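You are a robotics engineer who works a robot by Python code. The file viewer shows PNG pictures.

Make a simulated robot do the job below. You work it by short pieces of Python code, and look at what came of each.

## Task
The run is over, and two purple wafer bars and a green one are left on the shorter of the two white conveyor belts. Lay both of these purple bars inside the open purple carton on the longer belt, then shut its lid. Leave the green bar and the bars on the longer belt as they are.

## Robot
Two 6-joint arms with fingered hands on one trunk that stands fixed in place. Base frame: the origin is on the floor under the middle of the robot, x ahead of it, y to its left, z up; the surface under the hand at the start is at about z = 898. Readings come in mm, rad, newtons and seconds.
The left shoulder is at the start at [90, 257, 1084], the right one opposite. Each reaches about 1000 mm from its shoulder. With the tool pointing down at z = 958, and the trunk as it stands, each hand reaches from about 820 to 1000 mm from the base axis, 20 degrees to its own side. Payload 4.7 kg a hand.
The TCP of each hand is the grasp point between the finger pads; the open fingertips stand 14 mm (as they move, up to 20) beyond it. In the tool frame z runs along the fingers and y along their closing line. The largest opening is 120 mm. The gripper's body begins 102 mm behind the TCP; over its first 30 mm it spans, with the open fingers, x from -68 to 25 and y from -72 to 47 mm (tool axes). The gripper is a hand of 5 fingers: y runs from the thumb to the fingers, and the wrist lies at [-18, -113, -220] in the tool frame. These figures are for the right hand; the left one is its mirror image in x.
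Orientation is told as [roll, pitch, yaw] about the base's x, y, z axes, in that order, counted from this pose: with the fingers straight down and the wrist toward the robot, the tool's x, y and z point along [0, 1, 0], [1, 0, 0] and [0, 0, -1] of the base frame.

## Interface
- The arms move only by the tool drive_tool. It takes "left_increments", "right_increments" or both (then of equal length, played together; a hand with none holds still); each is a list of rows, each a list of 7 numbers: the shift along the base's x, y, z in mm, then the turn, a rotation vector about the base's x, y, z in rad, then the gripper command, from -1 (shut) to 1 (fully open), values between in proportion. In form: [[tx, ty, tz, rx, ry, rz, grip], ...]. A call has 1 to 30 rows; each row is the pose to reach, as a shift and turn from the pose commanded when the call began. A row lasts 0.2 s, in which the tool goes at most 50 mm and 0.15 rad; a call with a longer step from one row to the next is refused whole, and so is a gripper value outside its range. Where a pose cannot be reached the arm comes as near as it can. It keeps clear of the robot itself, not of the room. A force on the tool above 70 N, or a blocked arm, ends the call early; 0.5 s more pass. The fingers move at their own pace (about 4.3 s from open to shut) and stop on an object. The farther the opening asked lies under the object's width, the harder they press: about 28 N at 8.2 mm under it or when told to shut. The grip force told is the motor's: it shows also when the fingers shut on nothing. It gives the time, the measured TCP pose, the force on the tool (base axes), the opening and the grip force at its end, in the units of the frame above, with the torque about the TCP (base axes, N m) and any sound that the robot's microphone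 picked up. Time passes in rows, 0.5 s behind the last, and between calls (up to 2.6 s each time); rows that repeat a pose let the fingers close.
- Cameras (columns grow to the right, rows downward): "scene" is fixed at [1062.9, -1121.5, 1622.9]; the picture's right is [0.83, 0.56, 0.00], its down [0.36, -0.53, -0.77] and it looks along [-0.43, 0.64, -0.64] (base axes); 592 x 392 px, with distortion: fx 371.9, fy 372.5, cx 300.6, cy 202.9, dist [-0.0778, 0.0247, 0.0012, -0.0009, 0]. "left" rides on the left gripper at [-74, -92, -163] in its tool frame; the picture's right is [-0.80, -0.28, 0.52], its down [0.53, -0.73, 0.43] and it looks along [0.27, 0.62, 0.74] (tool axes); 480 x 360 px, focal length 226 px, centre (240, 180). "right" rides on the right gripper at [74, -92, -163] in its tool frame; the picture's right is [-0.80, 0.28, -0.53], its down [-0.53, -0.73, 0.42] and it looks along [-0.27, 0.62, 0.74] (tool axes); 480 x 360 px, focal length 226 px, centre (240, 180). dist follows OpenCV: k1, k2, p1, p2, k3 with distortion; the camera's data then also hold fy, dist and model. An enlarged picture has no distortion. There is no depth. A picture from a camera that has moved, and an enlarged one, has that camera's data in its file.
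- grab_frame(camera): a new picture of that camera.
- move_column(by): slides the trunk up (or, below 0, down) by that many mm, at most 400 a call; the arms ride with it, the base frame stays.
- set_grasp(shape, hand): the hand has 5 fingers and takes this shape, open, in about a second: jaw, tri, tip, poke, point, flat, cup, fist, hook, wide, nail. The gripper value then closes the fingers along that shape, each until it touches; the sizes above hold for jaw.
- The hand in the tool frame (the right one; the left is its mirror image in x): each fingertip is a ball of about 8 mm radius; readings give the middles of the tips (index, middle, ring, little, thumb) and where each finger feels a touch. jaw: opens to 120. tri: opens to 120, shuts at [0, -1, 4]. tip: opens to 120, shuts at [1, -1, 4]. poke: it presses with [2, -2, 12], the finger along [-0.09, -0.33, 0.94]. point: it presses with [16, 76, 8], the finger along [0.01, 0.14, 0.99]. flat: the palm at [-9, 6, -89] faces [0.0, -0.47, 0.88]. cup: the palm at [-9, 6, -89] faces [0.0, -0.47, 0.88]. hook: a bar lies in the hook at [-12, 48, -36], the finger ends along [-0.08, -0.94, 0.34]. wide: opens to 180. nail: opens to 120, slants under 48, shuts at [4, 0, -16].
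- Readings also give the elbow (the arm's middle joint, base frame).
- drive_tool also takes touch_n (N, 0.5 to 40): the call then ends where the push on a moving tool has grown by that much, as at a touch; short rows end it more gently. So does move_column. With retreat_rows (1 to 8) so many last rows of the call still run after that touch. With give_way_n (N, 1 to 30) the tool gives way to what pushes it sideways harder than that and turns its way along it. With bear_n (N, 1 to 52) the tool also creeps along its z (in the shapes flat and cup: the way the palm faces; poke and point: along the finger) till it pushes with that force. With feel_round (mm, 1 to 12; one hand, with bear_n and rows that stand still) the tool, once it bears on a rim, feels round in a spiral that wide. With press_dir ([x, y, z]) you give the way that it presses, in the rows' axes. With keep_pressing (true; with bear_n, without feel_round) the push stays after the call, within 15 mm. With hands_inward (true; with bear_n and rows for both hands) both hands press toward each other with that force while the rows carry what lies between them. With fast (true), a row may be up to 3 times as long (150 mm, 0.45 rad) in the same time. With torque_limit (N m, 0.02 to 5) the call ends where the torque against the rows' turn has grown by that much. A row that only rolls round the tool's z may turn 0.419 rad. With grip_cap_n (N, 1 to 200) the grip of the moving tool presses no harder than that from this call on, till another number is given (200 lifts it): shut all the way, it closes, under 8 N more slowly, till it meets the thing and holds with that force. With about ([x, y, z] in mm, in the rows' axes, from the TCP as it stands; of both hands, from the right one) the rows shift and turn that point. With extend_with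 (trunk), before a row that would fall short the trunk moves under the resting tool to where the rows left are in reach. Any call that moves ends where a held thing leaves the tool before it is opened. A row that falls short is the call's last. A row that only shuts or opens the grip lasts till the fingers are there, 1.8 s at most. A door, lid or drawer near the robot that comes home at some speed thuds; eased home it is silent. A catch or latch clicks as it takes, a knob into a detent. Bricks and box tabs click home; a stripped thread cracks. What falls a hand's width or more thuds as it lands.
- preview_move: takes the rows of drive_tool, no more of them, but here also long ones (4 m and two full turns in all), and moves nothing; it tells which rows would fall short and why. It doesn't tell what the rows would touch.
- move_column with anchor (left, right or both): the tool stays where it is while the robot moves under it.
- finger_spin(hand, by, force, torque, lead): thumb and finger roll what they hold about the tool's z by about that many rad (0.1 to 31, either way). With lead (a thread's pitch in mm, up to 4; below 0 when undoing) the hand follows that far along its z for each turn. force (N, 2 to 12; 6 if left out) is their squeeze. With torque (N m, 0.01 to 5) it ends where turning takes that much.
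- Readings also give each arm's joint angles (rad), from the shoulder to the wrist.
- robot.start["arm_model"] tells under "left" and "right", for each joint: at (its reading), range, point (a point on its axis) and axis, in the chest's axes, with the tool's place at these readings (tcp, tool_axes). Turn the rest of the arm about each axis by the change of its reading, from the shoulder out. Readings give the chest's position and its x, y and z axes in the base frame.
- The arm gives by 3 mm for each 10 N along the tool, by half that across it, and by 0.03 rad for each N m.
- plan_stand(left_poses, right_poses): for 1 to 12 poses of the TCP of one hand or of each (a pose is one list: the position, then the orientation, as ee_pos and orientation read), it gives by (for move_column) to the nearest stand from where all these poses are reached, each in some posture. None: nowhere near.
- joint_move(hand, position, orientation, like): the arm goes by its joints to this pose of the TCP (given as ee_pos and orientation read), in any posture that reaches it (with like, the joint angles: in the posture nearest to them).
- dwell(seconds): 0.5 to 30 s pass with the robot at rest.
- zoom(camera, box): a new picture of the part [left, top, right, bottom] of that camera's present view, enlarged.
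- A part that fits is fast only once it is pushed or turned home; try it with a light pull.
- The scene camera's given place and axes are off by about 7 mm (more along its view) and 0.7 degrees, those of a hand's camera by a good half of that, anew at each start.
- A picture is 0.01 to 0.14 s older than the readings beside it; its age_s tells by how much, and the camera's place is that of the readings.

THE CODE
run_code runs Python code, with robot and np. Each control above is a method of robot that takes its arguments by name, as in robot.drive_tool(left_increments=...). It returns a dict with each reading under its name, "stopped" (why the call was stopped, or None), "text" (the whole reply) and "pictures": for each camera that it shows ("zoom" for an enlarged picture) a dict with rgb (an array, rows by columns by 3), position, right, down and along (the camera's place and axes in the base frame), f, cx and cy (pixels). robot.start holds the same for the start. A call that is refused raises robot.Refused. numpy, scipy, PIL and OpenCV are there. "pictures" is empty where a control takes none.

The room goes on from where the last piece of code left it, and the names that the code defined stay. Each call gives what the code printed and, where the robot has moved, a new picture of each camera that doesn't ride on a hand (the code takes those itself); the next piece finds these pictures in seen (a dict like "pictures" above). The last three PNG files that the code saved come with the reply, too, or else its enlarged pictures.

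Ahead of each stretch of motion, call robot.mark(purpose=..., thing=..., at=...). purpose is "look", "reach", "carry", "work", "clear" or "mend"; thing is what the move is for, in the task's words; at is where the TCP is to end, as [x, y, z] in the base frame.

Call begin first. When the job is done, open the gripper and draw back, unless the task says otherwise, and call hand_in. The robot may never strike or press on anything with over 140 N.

Request:
begin()

```text
The code runs in /workdir/runs/start0.
time: 0.0
left_ee_pos: [722.3, -95.8, 1271.8]
left_orientation: [0.0, 0.002, 0.0]
left_contact_force: [-0.1, -0.4, -0.1]
left_ft_torque: [0.02, 0.0, 0.01]
left_grip_width: 119.5
left_grasp_force: 0.0
left_shape: jaw
left_fingertips: [[-7.5, 68.1, 4.1], [13.3, 67.0, 4.8], [33.1, 68.4, 0.0], [51.5, 67.5, -21.8], [-0.1, -69.8, 3.0]]
left_joint angles: [2.051, 0.021, 0.0, 0.627, 0.19, -1.943, 0.534]
left_elbow: [437.9, 79.8, 1254.9]
right_ee_pos: [306.6, -412.4, 1217.8]
right_orientation: [0.004, -0.002, 0.0]
right_contact_force: [0.3, 0.3, -0.3]
right_ft_torque: [0.02, 0.0, 0.0]
right_grip_width: 119.4
right_grasp_force: 0.0
right_shape: jaw
right_fingertips: [[7.2, 68.5, 3.7], [-13.1, 67.6, 5.1], [-32.7, 68.6, 0.1], [-51.9, 67.6, -22.1], [0.2, -68.8, 2.9]]
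right_joint angles: [1.1, 2.072, 0.0, 2.161, 2.171, -1.681, 0.815]
right_elbow: [30.8, -641.5, 1253.7]
trunk travel left (down, up): [-529.0, 411.0]
chest position: [4.4, -2.7, 1052.5]
chest axes: [[1.0, 0.0002, -0.0032], [-0.0002, 1.0, 0.0026], [0.0032, -0.0026, 1.0]]
at 0 s; pictures: scene
```

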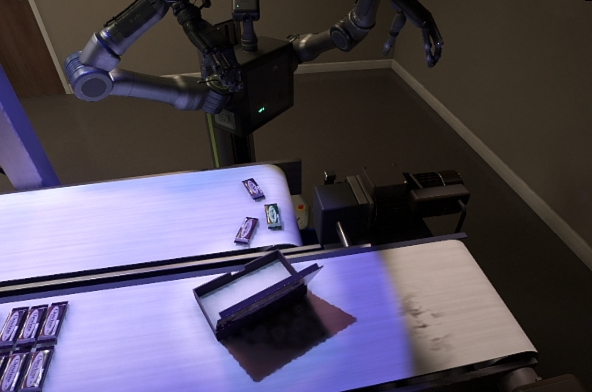

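```python
from PIL import Image
import json
print(robot.start.keys())
print(json.dumps(robot.start['arm_model'])[:4000])
z1=robot.zoom(camera='scene',box=[210,160,310,260])
z2=robot.zoom(camera='scene',box=[180,235,370,392])
print(z1['text'])
for k,v in z1['pictures']['zoom'].items():
    print(k, v.shape if k=='rgb' else v)
```

```text
dict_keys(['stopped', 'text', 'time', 'left_ee_pos', 'left_orientation', 'left_contact_force', 'left_ft_torque', 'left_grip_width', 'left_grasp_force', 'left_shape', 'left_fingertips', 'left_joint angles', 'left_elbow', 'right_ee_pos', 'right_orientation', 'right_contact_force', 'right_ft_torque', 'right_grip_width', 'right_grasp_force', 'right_shape', 'right_fingertips', 'right_joint angles', 'right_elbow', 'trunk travel left (down, up)', 'chest position', 'chest axes', 'pictures', 'arm_model'])
{"left": {"at": [2.05076, 0.02112, 0.0, 0.6264, 0.19094, -1.94273, 0.53442], "range": [[-1.15192, 2.96706], [-0.40143, 2.56563], [0.0, 0.0], [0.03491, 2.51327], [-2.86234, 2.86234], [-2.00713, 2.00713], [-3.00197, 3.00197]], "point": [[66.6, 194.0, 0.0], [86.3, 260.0, 31.1], [195.4, 209.6, 75.5], [434.9, 83.7, 206.5], [506.8, 33.9, 271.9], [599.4, -70.6, 444.2], [632.7, -70.7, 400.5]], "axis": [[0.0009, -0.9561, -0.293], [-0.4645, -0.2599, 0.8466], [0.0, 0.0, 0.0], [-0.2429, -0.8819, -0.404], [-0.4176, 0.471, -0.777], [-0.4046, -0.8621, -0.3051], [-0.6062, 0.003, 0.7953]], "slides": [false, false, false, false, false, false, false], "tcp": [714.0, -89.3, 224.6], "tool_axes": [[-0.0005, 1.0, -0.0041], [1.0, 0.0005, 0.0055], [0.0055, -0.0041, -1.0]]}, "right": {"at": [1.09903, 2.07101, 0.0, 2.16089, 2.17154, -1.68075, 0.81594], "range": [[-1.15192, 2.96706], [-0.40143, 2.56563], [0.0, 0.0], [0.03491, 2.51327], [-2.86234, 2.86234], [-2.00713, 2.00713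], [-3.00197, 3.00197]], "point": [[66.6, -188.5, 1.0], [86.5, -260.4, 12.9], [63.6, -376.8, 61.3], [25.0, -639.8, 201.8], [77.8, -583.7, 279.2], [183.1, -422.7, 389.5], [216.4, -422.8, 345.8]], "axis": [[-0.001, -0.9546, 0.298], [-0.4518, -0.2655, -0.8517], [0.0, 0.0, 0.0], [-0.8741, 0.3225, 0.3631], [0.4746, 0.7262, 0.4975], [0.5793, -0.6832, 0.4446], [0.6067, -0.003, -0.7949]], "slides": [false, false, false, false, false, false, false], "tcp": [297.8, -405.7, 169.8], "tool_axes": [[-0.0004, 1.0, -0.004], [1.0, 0.0004, 0.0061], [0.0061, -0.004, -1.0]]}}
3.91 times; it has an f, cx and cy of its own
position [ 1062.9 -1121.5  1622.9]
right [0.8264 0.5631 0.    ]
down [ 0.3578 -0.5252 -0.7721]
along [-0.4347  0.6381 -0.6355]
f 1454.6
cx 455.6
cy 168.4
age_s 0.083
rgb (393, 592, 3)
at 0 s; pictures: 002_zoom.png, 003_zoom.png
```

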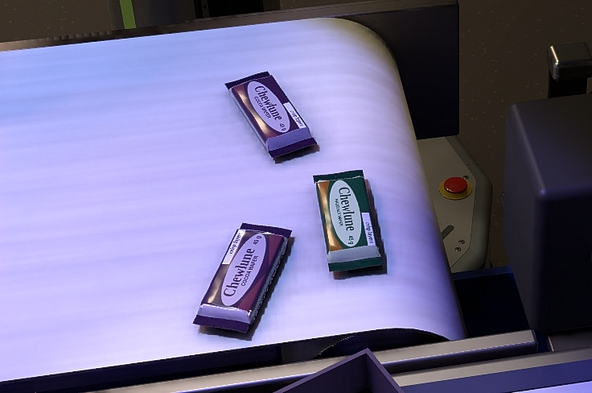

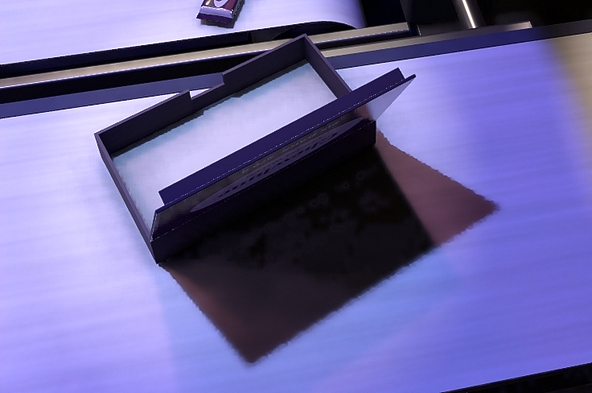

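```python
import cv2
S0=robot.grab_frame(camera='scene')['pictures']['scene']
L0=robot.grab_frame(camera='left')['pictures']['left']
R0=robot.grab_frame(camera='right')['pictures']['right']
def info(p): print({k:(v.shape if k=='rgb' else v) for k,v in p.items()})
for p in (S0,L0,R0): info(p)
def save(p,name,s=2,gamma=1.0):
    a=p['rgb'] if isinstance(p,dict) else p
    a=(255*(a/255.)**gamma).astype(np.uint8)
    Image.fromarray(a).resize((int(a.shape[1]*s),int(a.shape[0]*s)),Image.BICUBIC).save(name)
save(S0,'s0.png',2,0.7);save(L0,'l0.png',2,0.7);save(R0,'r0.png',2,0.7)
```

```text
{'position': array([ 1062.9, -1121.5,  1622.9]), 'right': array([0.8264, 0.5631, 0.    ]), 'down': array([ 0.3578, -0.5252, -0.7721]), 'along': array([-0.4347,  0.6381, -0.6355]), 'f': 371.9, 'cx': 300.6, 'cy': 202.9, 'fy': 372.5, 'dist': array([-0.0778,  0.0247,  0.0012, -0.0009,  0.    ]), 'model': 'radial', 'age_s': 0.083, 'rgb': (392, 592, 3)}
{'position': array([ 631.6, -168. , 1433.5]), 'right': array([-0.2795, -0.8028, -0.5266]), 'down': array([-0.7332,  0.5326, -0.4228]), 'along': array([ 0.6199,  0.2679, -0.7374]), 'f': 226.0, 'cx': 240.0, 'cy': 180.0, 'age_s': 0.084, 'rgb': (360, 480, 3)}
{'position': array([ 213.9, -338.7, 1379.8]), 'right': array([ 0.2794, -0.8045,  0.5242]), 'down': array([-0.7334, -0.5312, -0.4242]), 'along': array([ 0.6197, -0.2659, -0.7385]), 'f': 226.0, 'cx': 240.0, 'cy': 180.0, 'age_s': 0.08, 'rgb': (360, 480, 3)}
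at 0 s; pictures: s0.png, l0.png, r0.png
```

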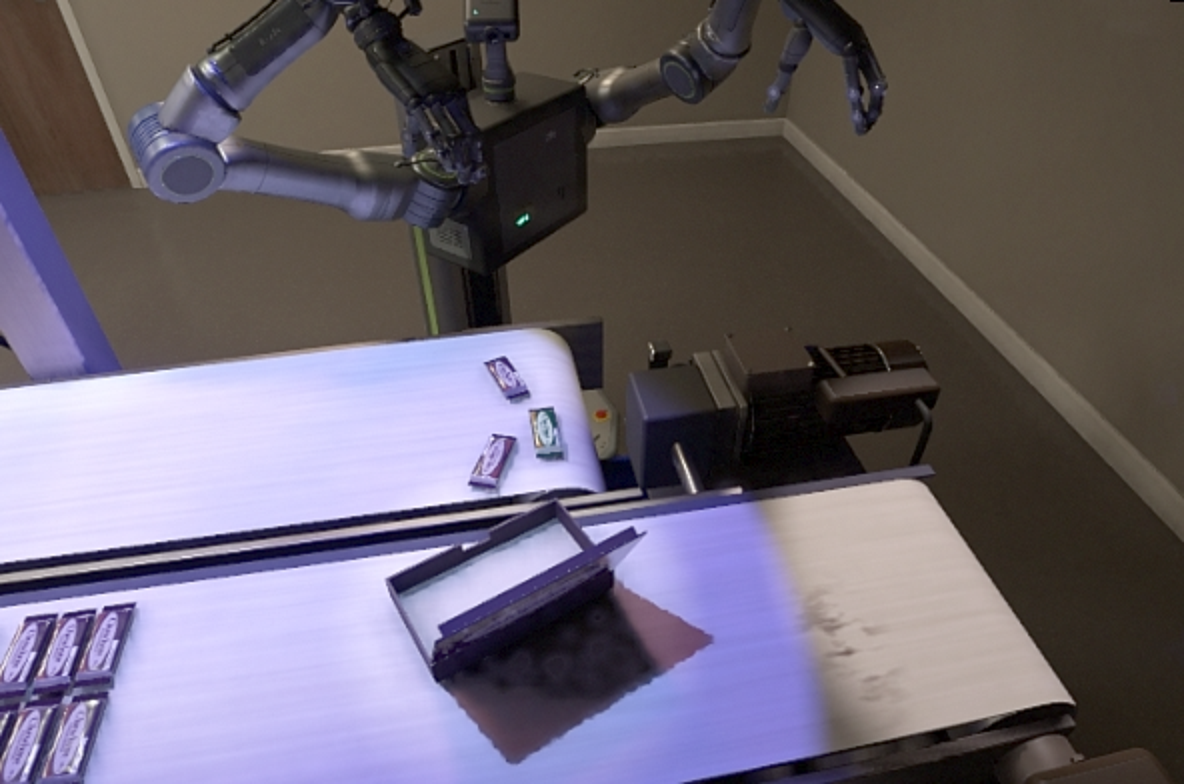

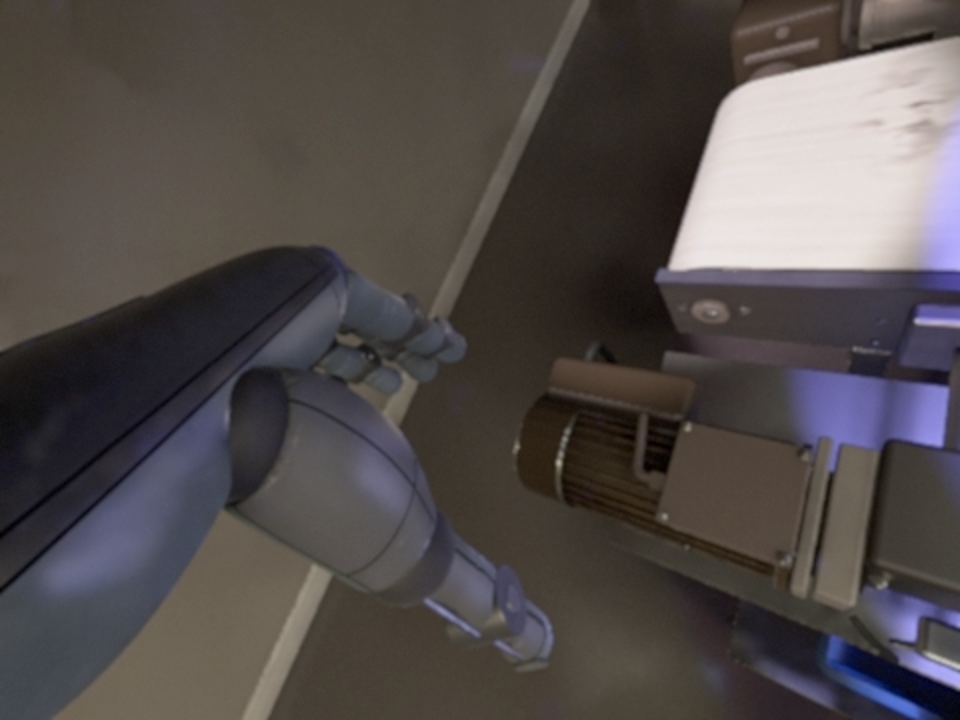

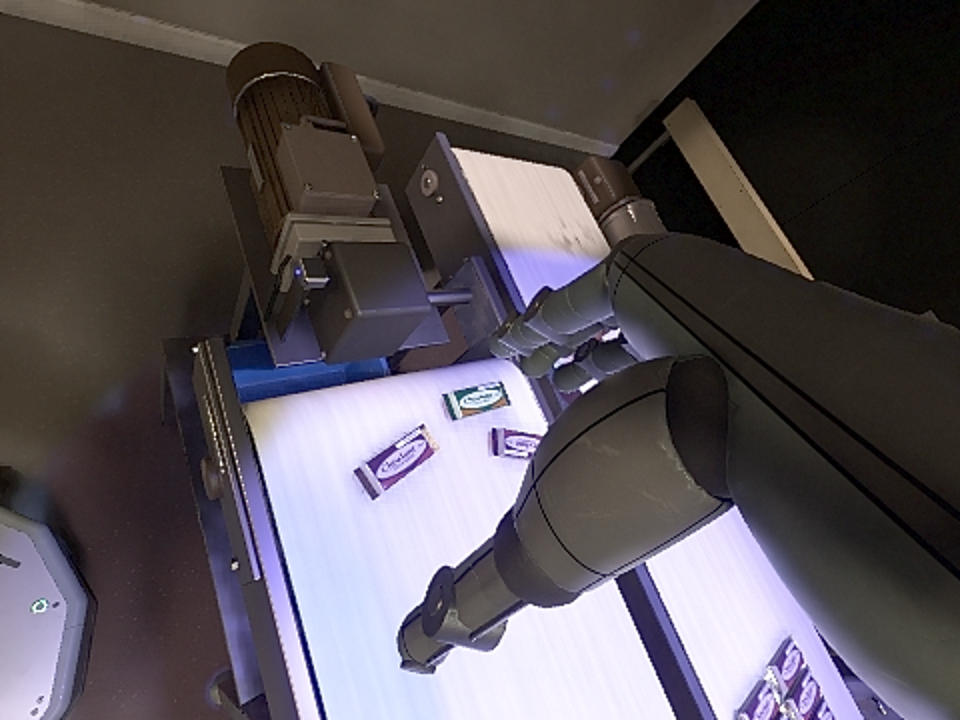

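```python
def Z(cam,box): return robot.zoom(camera=cam,box=box)['pictures']['zoom']
zs=Z('scene',[215,172,305,248])
zr=Z('right',[170,180,275,258])
info(zs);info(zr)
save(zs,'a.png',2);save(zr,'b.png',2)
def ray(p,u,v):
    if 'dist' in p:
        K=np.array([[p['f'],0,p['cx']],[0,p['fy'],p['cy']],[0,0,1]])
        x,y=cv2.undistortPoints(np.array([[[u,v]]],float),K,p['dist'])[0,0]
    else:
        x=(u-p['cx'])/p['f'];y=(v-p['cy'])/p['f']
    d=p['along']+x*p['right']+y*p['down']
    return np.array(p['position'],float),d/np.linalg.norm(d)
def onz(p,u,v,z):
    o,d=ray(p,u,v);return o+d*(z-o[2])/d[2]
def tri(*obs):
    A=np.zeros((3,3));b=np.zeros(3);rs=[]
    for p,u,v in obs:
        o,d=ray(p,u,v);M=np.eye(3)-np.outer(d,d);A+=M;b+=M@o;rs.append((o,M))
    X=np.linalg.solve(A,b)
    return X,[float(np.linalg.norm(M@(X-o))) for o,M in rs]
def proj(p,X):
    d=np.array(X,float)-p['position'];z=d@p['along'];x=d@p['right']/z;y=d@p['down']/z
    if 'dist' in p:
        k1,k2,p1,p2,k3=p['dist'];r=x*x+y*y;s=1+k1*r+k2*r*r
        x,y=x*s+2*p1*x*y+p2*(r+2*x*x),y*s+p1*(r+2*y*y)+2*p2*x*y
        return np.array([p['cx']+p['f']*x,p['cy']+p['fy']*y])
    return np.array([p['cx']+p['f']*x,p['cy']+p['f']*y])
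np.set_printoptions(precision=2,suppress=True)
```

```text
{'position': array([ 1062.9, -1121.5,  1622.9]), 'right': array([0.8264, 0.5631, 0.    ]), 'down': array([ 0.3578, -0.5252, -0.7721]), 'along': array([-0.4347,  0.6381, -0.6355]), 'f': 1915.4, 'cx': 506.0, 'cy': 159.6, 'age_s': 0.083, 'rgb': (393, 592, 3)}
{'position': array([ 213.9, -338.7, 1379.8]), 'right': array([ 0.2794, -0.8045,  0.5242]), 'down': array([-0.7334, -0.5312, -0.4242]), 'along': array([ 0.6197, -0.2659, -0.7385]), 'f': 1033.3, 'cx': 320.0, 'cy': 1.7, 'age_s': 0.08, 'rgb': (360, 480, 3)}
at 0 s; pictures: a.png, b.png
```

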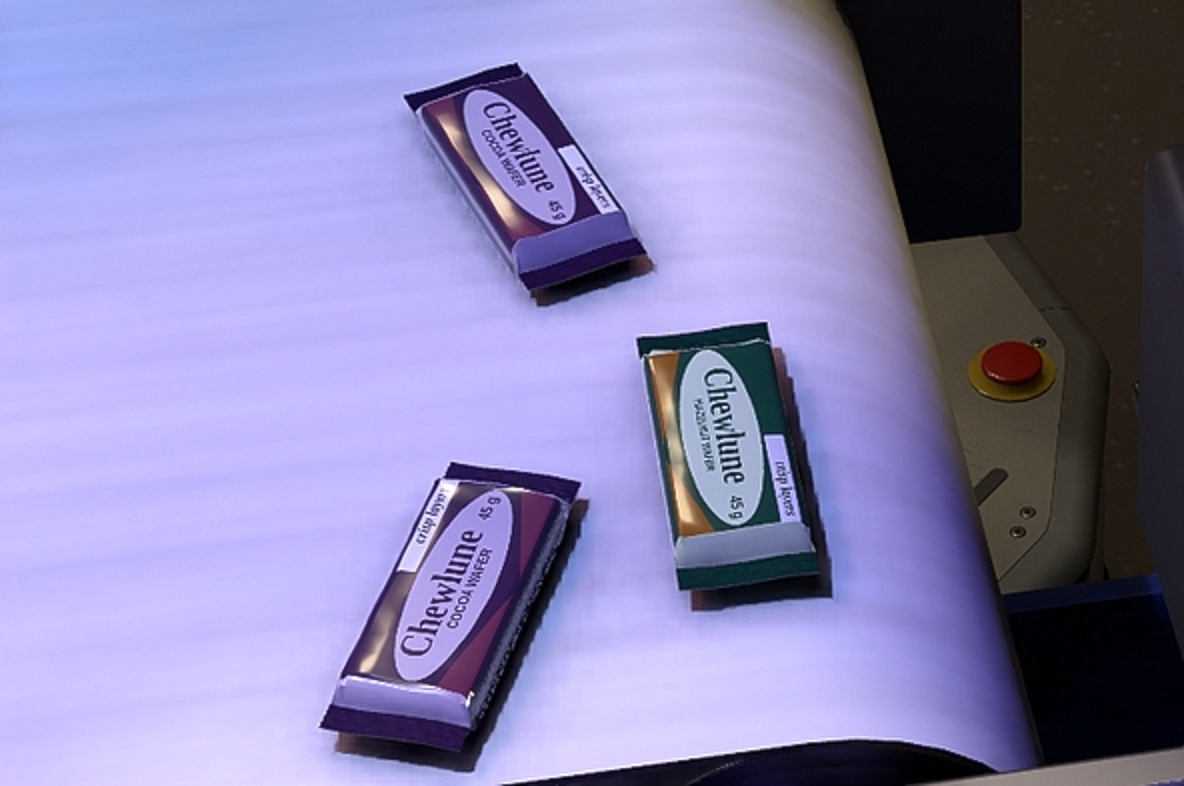

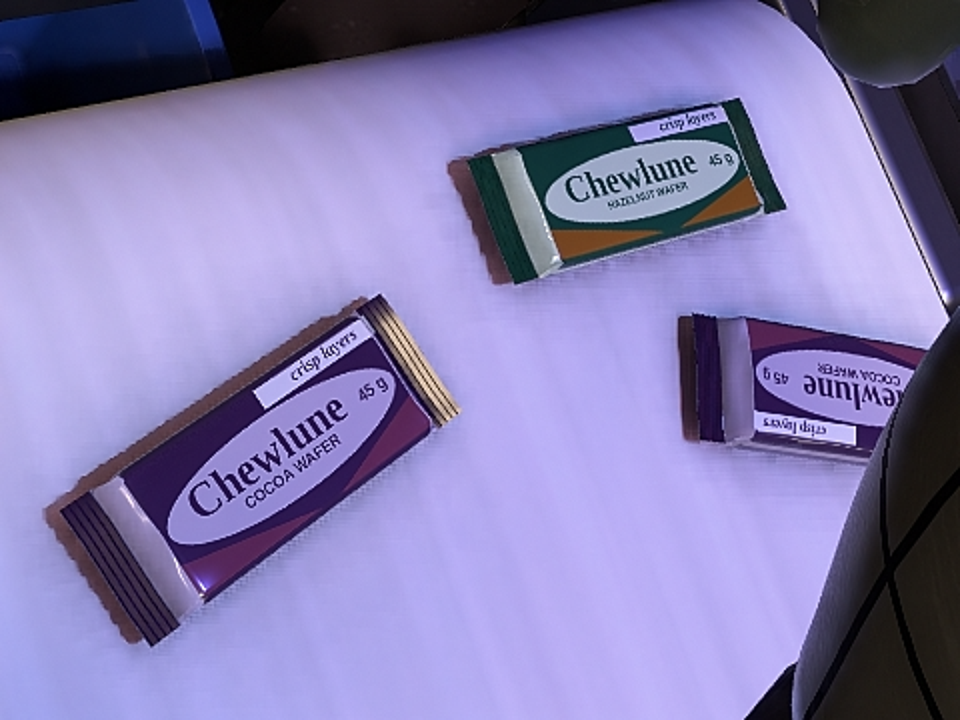

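```python
def h(u,v): return (u/2-0.0,v/2-0.0)
pairs={'A':[((404,96),(152,646)),((517,63),(60,510)),((646,252),(382,294)),((528,291),(461,411))],
'G':[((637,337),(515,284)),((767,322),(467,159)),((818,574),(739,98)),((679,590),(786,209))],
'B':[((450,462),(700,440)),((581,482),(693,314))],
'Alabel':[((559,150),(264,410))],'Glabel':[((765,436),(635,142))],'Blabel':[((417,572),(856,427))]}
for k,ps in pairs.items():
    for a,b in ps:
        X,e=tri((zs,*h(*a)),(zr,*h(*b)));print(k,X,np.array(e), onz(zs,*h(*a),905),onz(zr,*h(*b),905))
for a in [(461,751),(319,727)]: print(onz(zs,*h(*a),905))
zc=Z('scene',[185,243,330,345])
save(zc,'a.png',2,0.6)
zc1=Z('scene',[185,280,265,345]);save(zc1,'b.png',2,0.6)
zc2=Z('scene',[250,243,330,305]);save(zc2,'c.png',2,0.6)
```

```text
A [ 366.97 -443.73  926.73] [6.71 6.71] [ 349.63 -417.2   905.  ] [ 369.44 -453.84  905.  ]
A [ 384.57 -411.53  926.55] [7.21 7.21] [ 367.68 -383.19  905.  ] [ 387.34 -420.42  905.  ]
A [ 474.11 -460.48  923.23] [7.47 7.47] [ 462.76 -436.43  905.  ] [ 478.73 -470.74  905.  ]
A [ 456.45 -492.45  922.59] [6.9 6.9] [ 445.39 -470.85  905.  ] [ 460.64 -503.42  905.  ]
G [ 496.65 -492.94  923.82] [7.47 7.47] [ 485.59 -469.37  905.  ] [ 502.53 -504.67  905.  ]
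G [ 523.25 -467.1   923.39] [7.81 7.81] [ 512.91 -442.38  905.  ] [ 529.39 -477.79  905.  ]
G [ 595.86 -540.14  920.11] [7.33 7.33] [ 589.68 -520.88  905.  ] [ 602.34 -551.71  905.  ]
G [ 569.09 -565.77  920.65] [7.16 7.16] [ 562.26 -547.22  905.  ] [ 575.57 -578.49  905.  ]
B [ 485.36 -560.44  921.17] [6.67 6.67] [ 476.5  -542.33  905.  ] [ 490.1 -573.2  905. ]
B [ 520.01 -546.93  920.59] [7.3 7.3] [ 512.4  -528.08  905.  ] [ 524.87 -559.22  905.  ]
Alabel [ 427.39 -443.13  930.3 ] [7.56 7.56] [ 408.47 -411.58  905.  ] [ 433.65 -454.66  905.  ]
Glabel [ 555.51 -510.11  927.3 ] [7.58 7.58] [ 543.22 -483.4   905.  ] [ 566.09 -523.86  905.  ]
Blabel [ 511.48 -603.41  927.03] [6.75 6.75] [ 498.74 -581.88  905.  ] [ 521.07 -621.41  905.  ]
[ 552.95 -626.78  905.  ]
[ 516.63 -641.04  905.  ]
at 0 s; pictures: a.png, b.png, c.png
```

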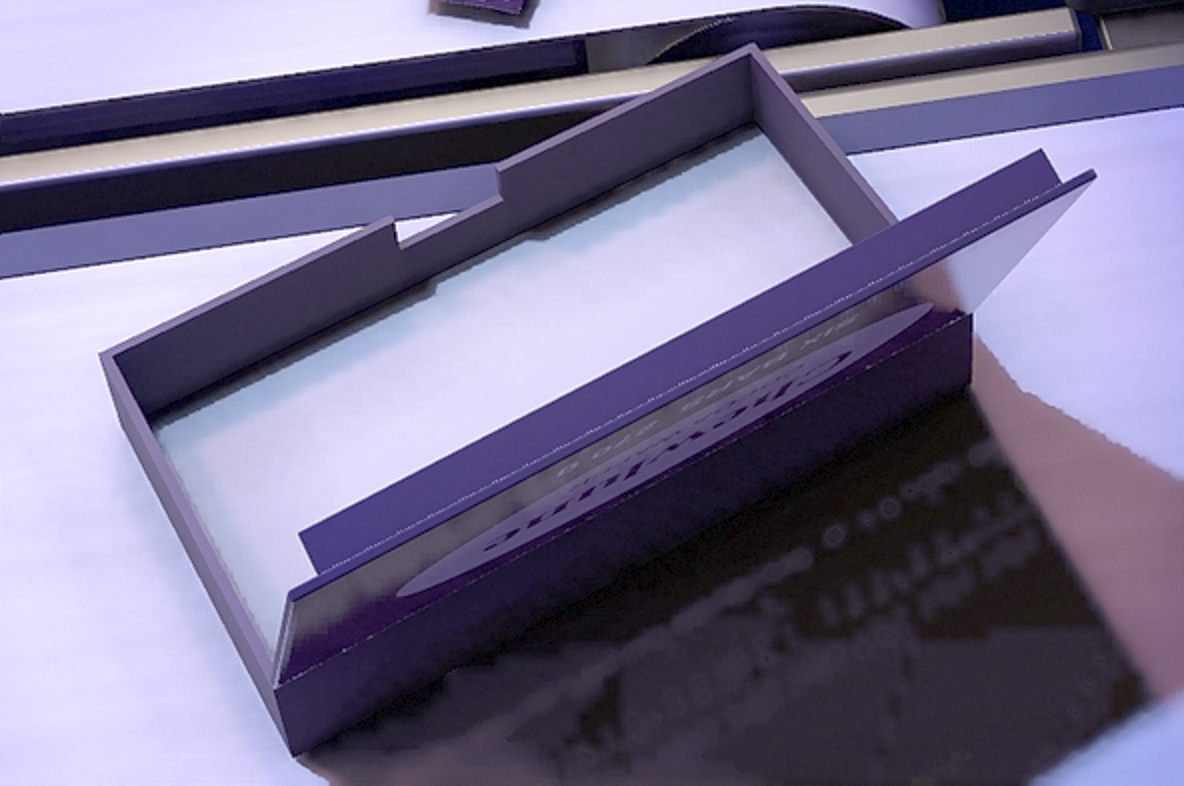

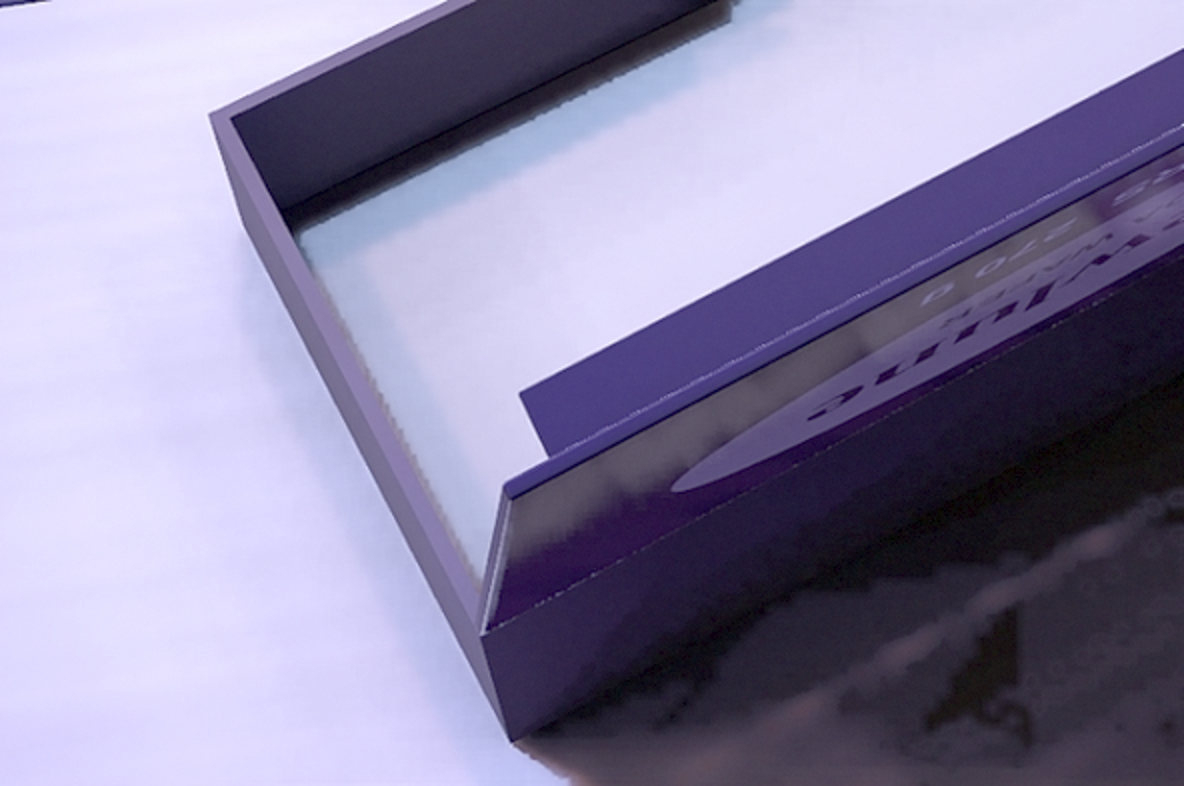

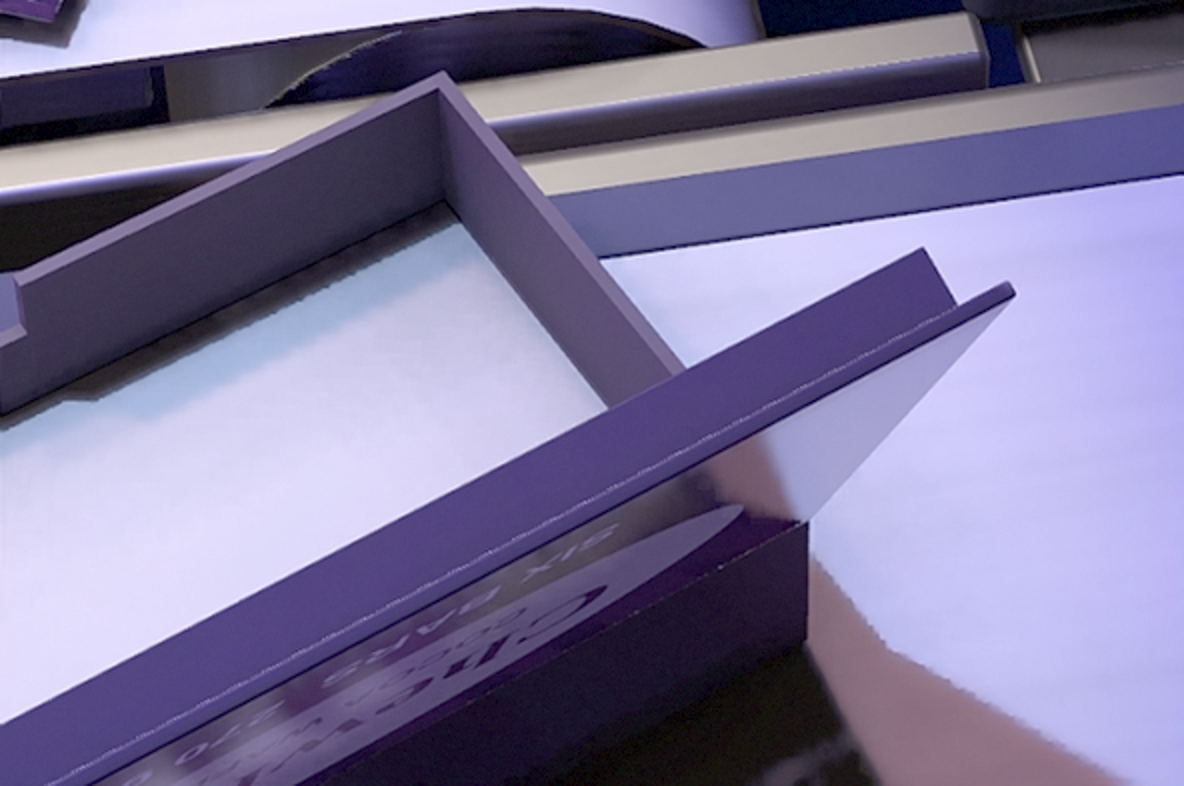

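```python
c=dict(FLt=(99,354),FRt=(753,42),BLt=(275,688),BRt=(972,314),BLb=(295,756),BRb=(970,385),FLb=(121,424),LL=(291,602),LR=(1097,177),TL=(298,534),TR=(1041,148))
for zb in (898,):
    BLb=onz(zc,*h(*c['BLb']),zb);BRb=onz(zc,*h(*c['BRb']),zb);FLb=onz(zc,*h(*c['FLb']),zb)
    print(BLb,BRb,FLb,np.linalg.norm(BLb-BRb),np.linalg.norm(BLb-FLb))
    for H in (35,40,45):
        P={k:onz(zc,*h(*c[k]),zb+H) for k in ('FLt','FRt','BLt','BRt')}
        print(H,P)
zsa=Z('scene',[300,150,480,270]);save(zsa,'a.png',2,0.5)
zra=Z('right',[100,15,260,195]);save(zra,'b.png',2,0.6)
zla=Z('left',[250,110,480,330]);save(zla,'c.png',2,0.6)
```

```text
[ 683.91 -875.91  898.  ] [ 770.15 -665.4   898.  ] [ 561.26 -825.43  898.  ] 227.49622174026314 132.6290061236131
35 {'FLt': array([ 561.19, -825.73,  933.  ]), 'FRt': array([ 646.59, -611.81,  933.  ]), 'BLt': array([ 683.71, -876.33,  933.  ]), 'BRt': array([ 770.27, -665.15,  933.  ])}
40 {'FLt': array([ 564.83, -827.88,  938.  ]), 'FRt': array([ 649.6, -615.5,  938. ]), 'BLt': array([ 686.46, -878.11,  938.  ]), 'BRt': array([ 772.4 , -668.46,  938.  ])}
45 {'FLt': array([ 568.46, -830.02,  943.  ]), 'FRt': array([ 652.62, -619.2 ,  943.  ]), 'BLt': array([ 689.21, -879.88,  943.  ]), 'BRt': array([ 774.52, -671.77,  943.  ])}
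at 0 s; pictures: a.png, b.png, c.png
```

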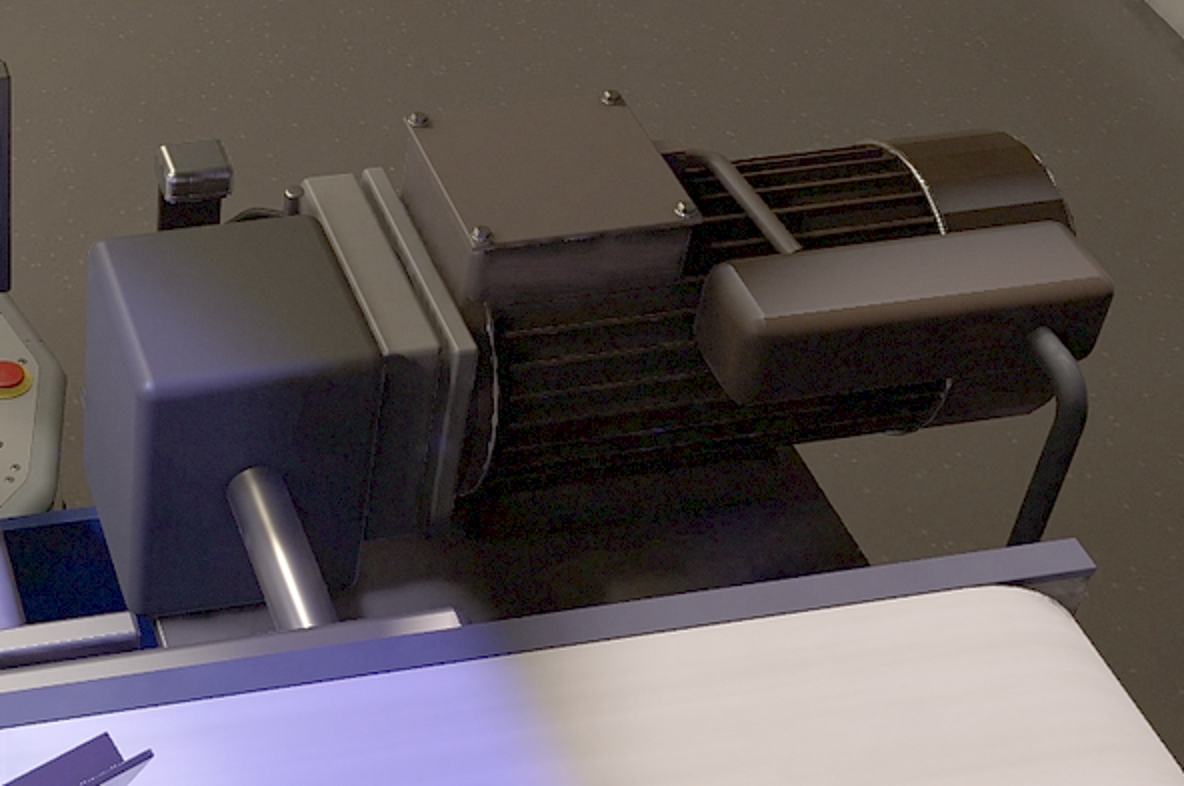

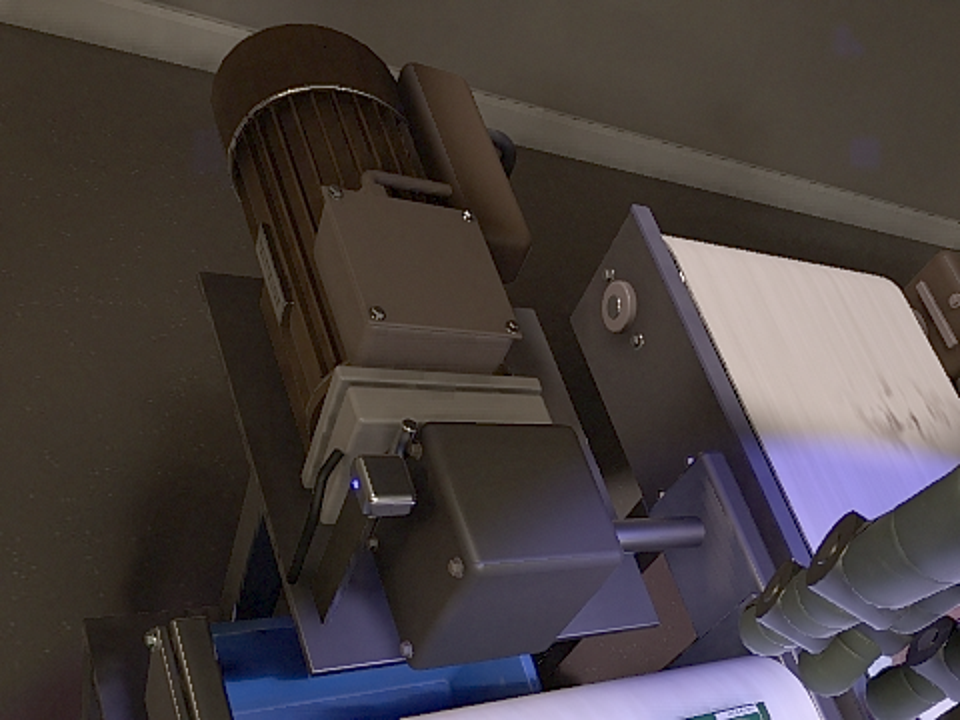

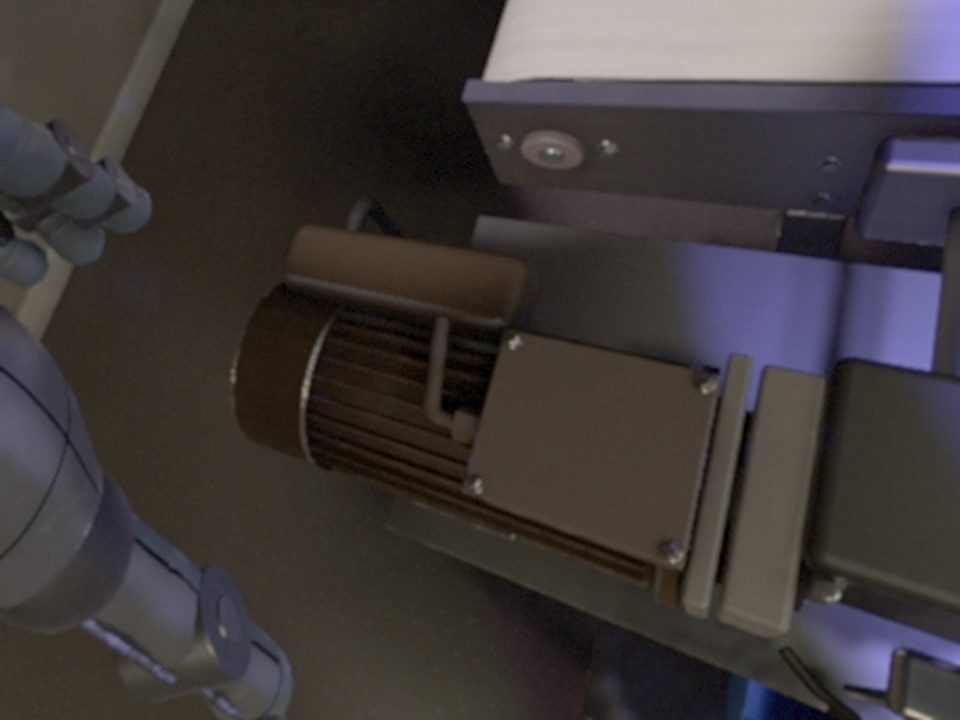

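```python
from scipy.spatial.transform import Rotation as Rot
from PIL import ImageDraw
B0=np.array([[0,1,0],[1,0,0],[0,0,-1.]]).T
def RT(o): return Rot.from_euler('xyz',o).as_matrix()@B0
def ori(R): return Rot.from_matrix(R@B0.T).as_euler('xyz')
st=robot.start
def tips(st,hand): return np.array(st[hand+'_ee_pos'])+np.array(st[hand+'_fingertips'])@RT(st[hand+'_orientation']).T
zh1=Z('scene',[370,15,460,75]);zh2=Z('scene',[185,40,275,100])
def mark(p,pts,name,s=2,gamma=0.5,rad=None,lines=()):
    a=(255*(p['rgb']/255.)**gamma).astype(np.uint8)
    im=Image.fromarray(a).resize((a.shape[1]*s,a.shape[0]*s),Image.BICUBIC);d=ImageDraw.Draw(im)
    for X in pts:
        u,v=proj(p,X)*s
        r=3 if rad is None else rad*s*p['f']/((X-p['position'])@p['along'])
        d.ellipse([u-r,v-r,u+r,v+r],outline=(255,0,0))
    for a_,b_ in lines: d.line([*(proj(p,a_)*s),*(proj(p,b_)*s)],fill=(0,255,0))
    im.save(name)
mark(zh1,tips(st,'left'),'a.png',rad=8);mark(zh2,tips(st,'right'),'b.png',rad=8)
zh3=Z('right',[180,140,400,345]);mark(zh3,tips(st,'right'),'c.png',rad=8,gamma=.7)
```

```text
at 0 s; pictures: a.png, b.png, c.png
```

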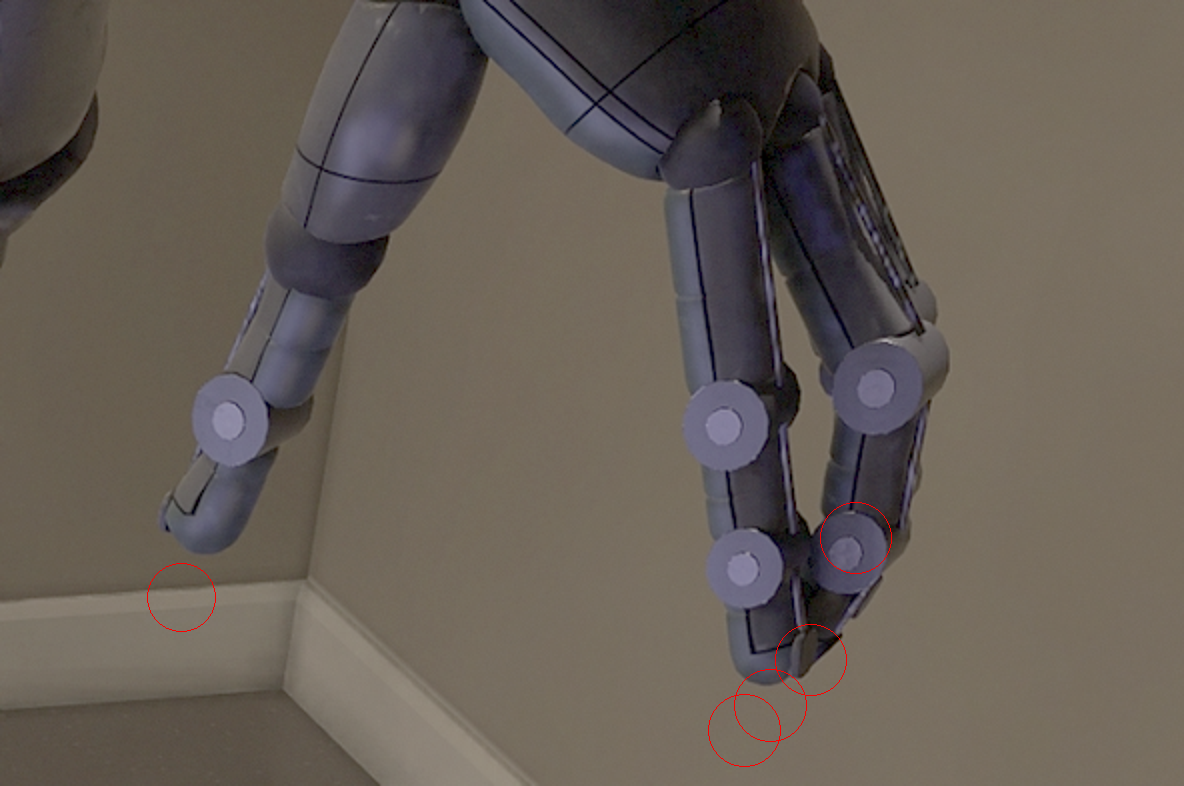

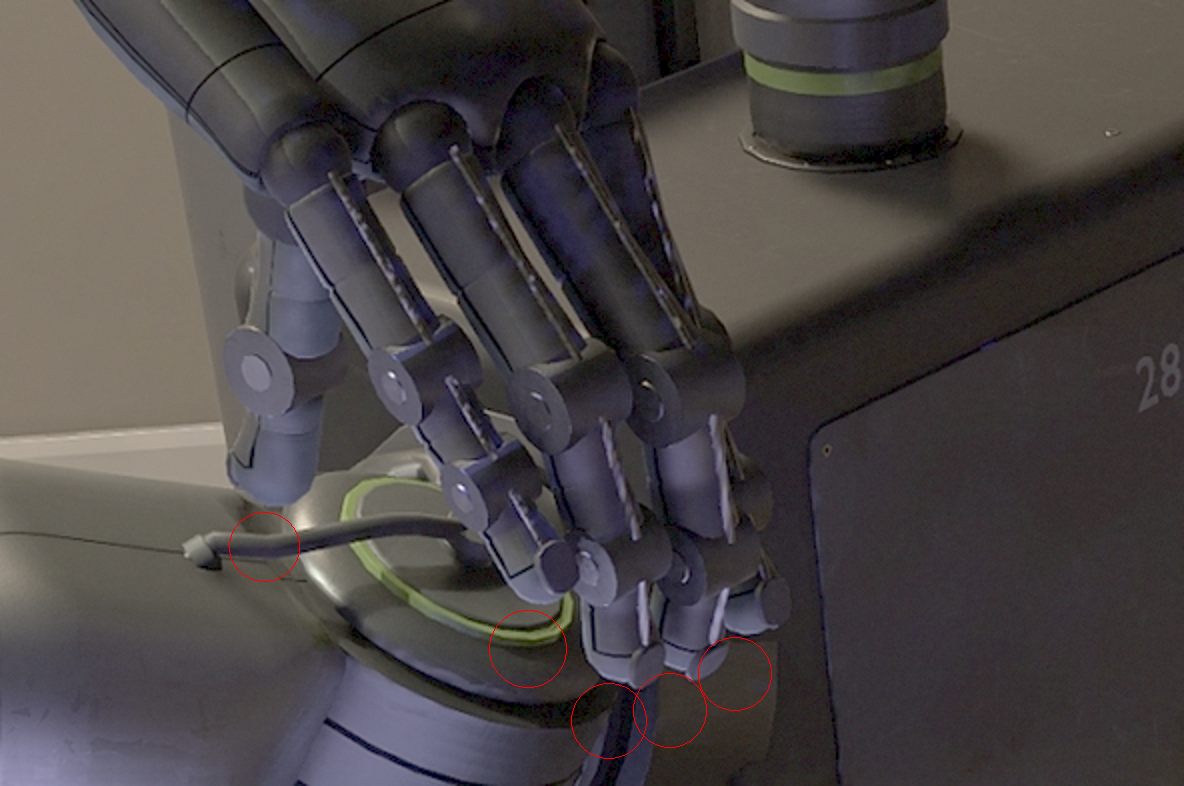

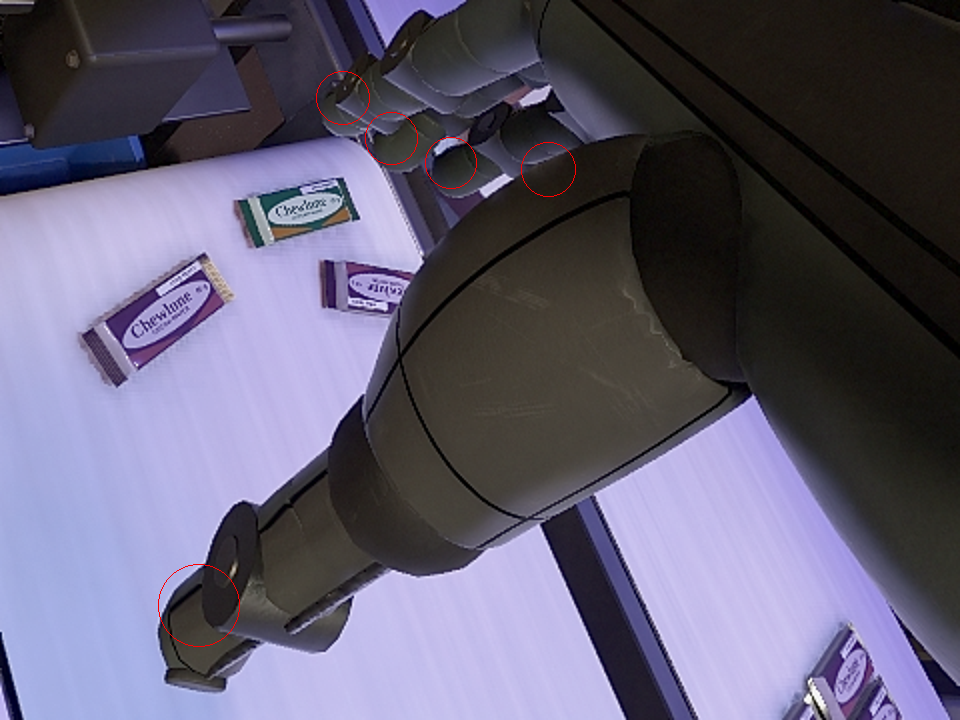

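```python
from scipy.optimize import least_squares
# observations: (cam, pic, name, u2, v2, sigma_px2)
OBS=[];KNOWN={}
def ob(cam,p,name,u,v,s=2.5): OBS.append((cam,p,name,u/2,v/2,s/2))
for k,ps in pairs.items():
    for i,(a,b) in enumerate(ps):
        ob('scene',zs,k+str(i),*a);ob('right',zr,k+str(i),*b)
for n,a,b,l in [('s1',(418,119),(377,313),(671,552)),('s2',(611,96),(335,191),(474,484)),('s3',(684,208),(467,215),(514,341)),('s4',(482,234),(513,326),(706,380)),('r1',(1076,538),(634,205),(462,99)),('r2',(1096,567),(649,208),(468,80))]:
    ob('scene',zsa,n,*a);ob('right',zra,n,*b);ob('left',zla,n,*l)
for n,b,l in [('k1',(618,306),(551,151)),('k2',(609,274),(504,142)),('k3',(638,340),(606,147))]:
    ob('right',zra,n,*b);ob('left',zla,n,*l)
tl=tips(st,'left');tr=tips(st,'right')
for i in range(5): KNOWN['tl%d'%i]=tl[i];KNOWN['tr%d'%i]=tr[i]
ob('scene',zh1,'tl4',205,519,7);ob('scene',zh1,'tl0',767,649,7)
ob('scene',zh2,'tr4',277,471,7);ob('scene',zh2,'tr3',535,568,8);ob('scene',zh2,'tr2',616,646,8)
ob('right',zh3,'tr4',200,636,10);ob('right',zh3,'tr1',397,149,6);ob('right',zh3,'tr2',456,171,6);ob('right',zh3,'tr0',348,110,6)
LEVEL=[['A0','A1','A2','A3','G0','G1','G2','G3','B0','B1'],['s1','s2','s3','s4'],['Alabel0','Glabel0','Blabel0']]
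CAL={k:np.zeros(6) for k in ('scene','left','right')}
def fix(p,cam,e=None):
    e=CAL[cam] if e is None else e
    M=np.array([p['right'],p['down'],p['along']]).T
    M2=M@Rot.from_rotvec(e[3:]).as_matrix()
    q=dict(p);q['position']=p['position']+M@e[:3];q['right'],q['down'],q['along']=M2.T
    return q
def bundle(verbose=True):
    names=sorted({o[2] for o in OBS if o[2] not in KNOWN})
    X0=[tri(*[(fix(o[1],o[0]),o[3],o[4]) for o in OBS if o[2]==n])[0] for n in names]
    cams=['scene','left','right']
    sig={'scene':np.array([5,5,8,.008,.008,.008]),'left':np.array([3,3,4,.005,.005,.005]),'right':np.array([3,3,4,.005,.005,.005])}
    def un(x): 
        E={c_:x[6*i:6*i+6]*sig[c_] for i,c_ in enumerate(cams)};P=dict(zip(names,x[18:].reshape(-1,3)));P.update(KNOWN);return E,P
    def res(x):
        E,P=un(x);r=list(x[:18]);cache={}
        for cam,p,n,u,v,s in OBS:
            if id(p) not in cache: cache[id(p)]=fix(p,cam,E[cam])
            r+=list((proj(cache[id(p)],P[n])-[u,v])/s)
        for g in LEVEL:
            z=np.array([P[n][2] for n in g if n in P]);r+=list((z-z.mean())/0.7)
        return np.array(r)
    s=least_squares(res,np.r_[np.zeros(18),np.ravel(X0)],loss='soft_l1')
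    E,P=un(s.x);CAL.update(E)
    if verbose:
        for k in E: print(k,E[k][:3],np.degrees(E[k][3:]))
        C=np.linalg.inv(s.jac.T@s.jac);sd=np.sqrt(np.diag(C))[18:].reshape(-1,3)
        for n,d in zip(names,sd): print(n,P[n],d)
        r=res(s.x)[18:18+2*len(OBS)].reshape(-1,2);print('rms',np.sqrt((r**2).mean()),[(o[0],o[2],x) for o,x in zip(OBS,r) if np.abs(x).max()>1.8])
    return P
P=bundle()
zcf=fix(zc,'scene')
for zb in (898,):
    BLb=onz(zcf,*h(*c['BLb']),zb);BRb=onz(zcf,*h(*c['BRb']),zb);FLb=onz(zcf,*h(*c['FLb']),zb)
    print(BLb,BRb,FLb,np.linalg.norm(BLb-BRb),np.linalg.norm(BLb-FLb))
    print({k:onz(zcf,*h(*c[k]),zb+35) for k in ('FLt','FRt','BLt','BRt')})
```

```text
scene [ 1.12 -0.18 -0.89] [-0.9  -0.24 -0.01]
left [ 3.84 -2.66 -2.62] [ 0.21  0.3  -0.15]
right [-0.5  -2.2   1.11] [ 0.39 -0.26 -0.03]
A0 [ 371.99 -448.1   909.55] [1.59 1.46 1.87]
A1 [ 389.64 -415.02  909.46] [1.55 1.5  1.86]
A2 [ 480.72 -464.55  909.16] [1.5  1.54 1.82]
A3 [ 463.08 -497.25  908.88] [1.55 1.53 1.84]
Alabel0 [ 433.31 -447.22  915.15] [1.52 1.49 1.82]
B0 [ 492.7  -566.16  908.83] [1.65 1.6  1.85]
B1 [ 527.53 -552.12  908.72] [1.64 1.63 1.87]
Blabel0 [ 519.25 -609.46  915.29] [1.71 1.63 1.84]
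G0 [ 503.74 -497.43  909.87] [1.56 1.6  1.88]
G1 [ 530.34 -470.88  909.75] [1.52 1.62 1.86]
G2 [ 603.62 -544.51  909.04] [1.64 1.73 1.88]
G3 [ 576.92 -570.72  909.25] [1.66 1.68 1.86]
Glabel0 [ 562.99 -514.38  915.24] [1.55 1.63 1.83]
k1 [ 979.91 -301.6   831.88] [5.26 3.26 6.4 ]
k2 [1011.26 -277.43  832.88] [5.86 3.35 6.69]
k3 [ 957.04 -334.85  831.34] [4.86 3.23 6.21]
r1 [1029.49 -263.46  896.87] [2.02 3.28 3.04]
r2 [1041.53 -276.38  897.19] [2.03 3.24 3.01]
s1 [ 675.3  -191.91  934.69] [1.6  2.48 2.18]
s2 [ 747.18 -119.34  934.8 ] [1.68 2.82 2.21]
s3 [ 813.72 -186.29  934.61] [1.7  2.73 2.21]
s4 [ 743.21 -259.74  934.72] [1.59 2.44 2.18]
rms 0.27325221215321177 []
[ 692.05 -889.19  898.  ] [ 777.95 -681.43  898.  ] [ 571.19 -840.09  898.  ] 224.8256170629461 130.4550346734394
{'FLt': array([ 571.12, -840.02,  933.  ]), 'FRt': array([ 656.46, -629.72,  933.  ]), 'BLt': array([ 691.75, -889.2 ,  933.  ]), 'BRt': array([ 777.99, -680.93,  933.  ])}
at 0 s; pictures: none, as the robot has not moved
```

```python
zsb=Z('scene',[0,295,80,392]);zrb=Z('right',[355,310,425,360])
save(zsb,'a.png',2,.8);save(zrb,'b.png',2,.8)
zsB=Z('scene',[228,212,268,248]);save(zsB,'c.png',2,.8)
```

```text
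at 0 s; pictures: a.png, b.png, c.png
```

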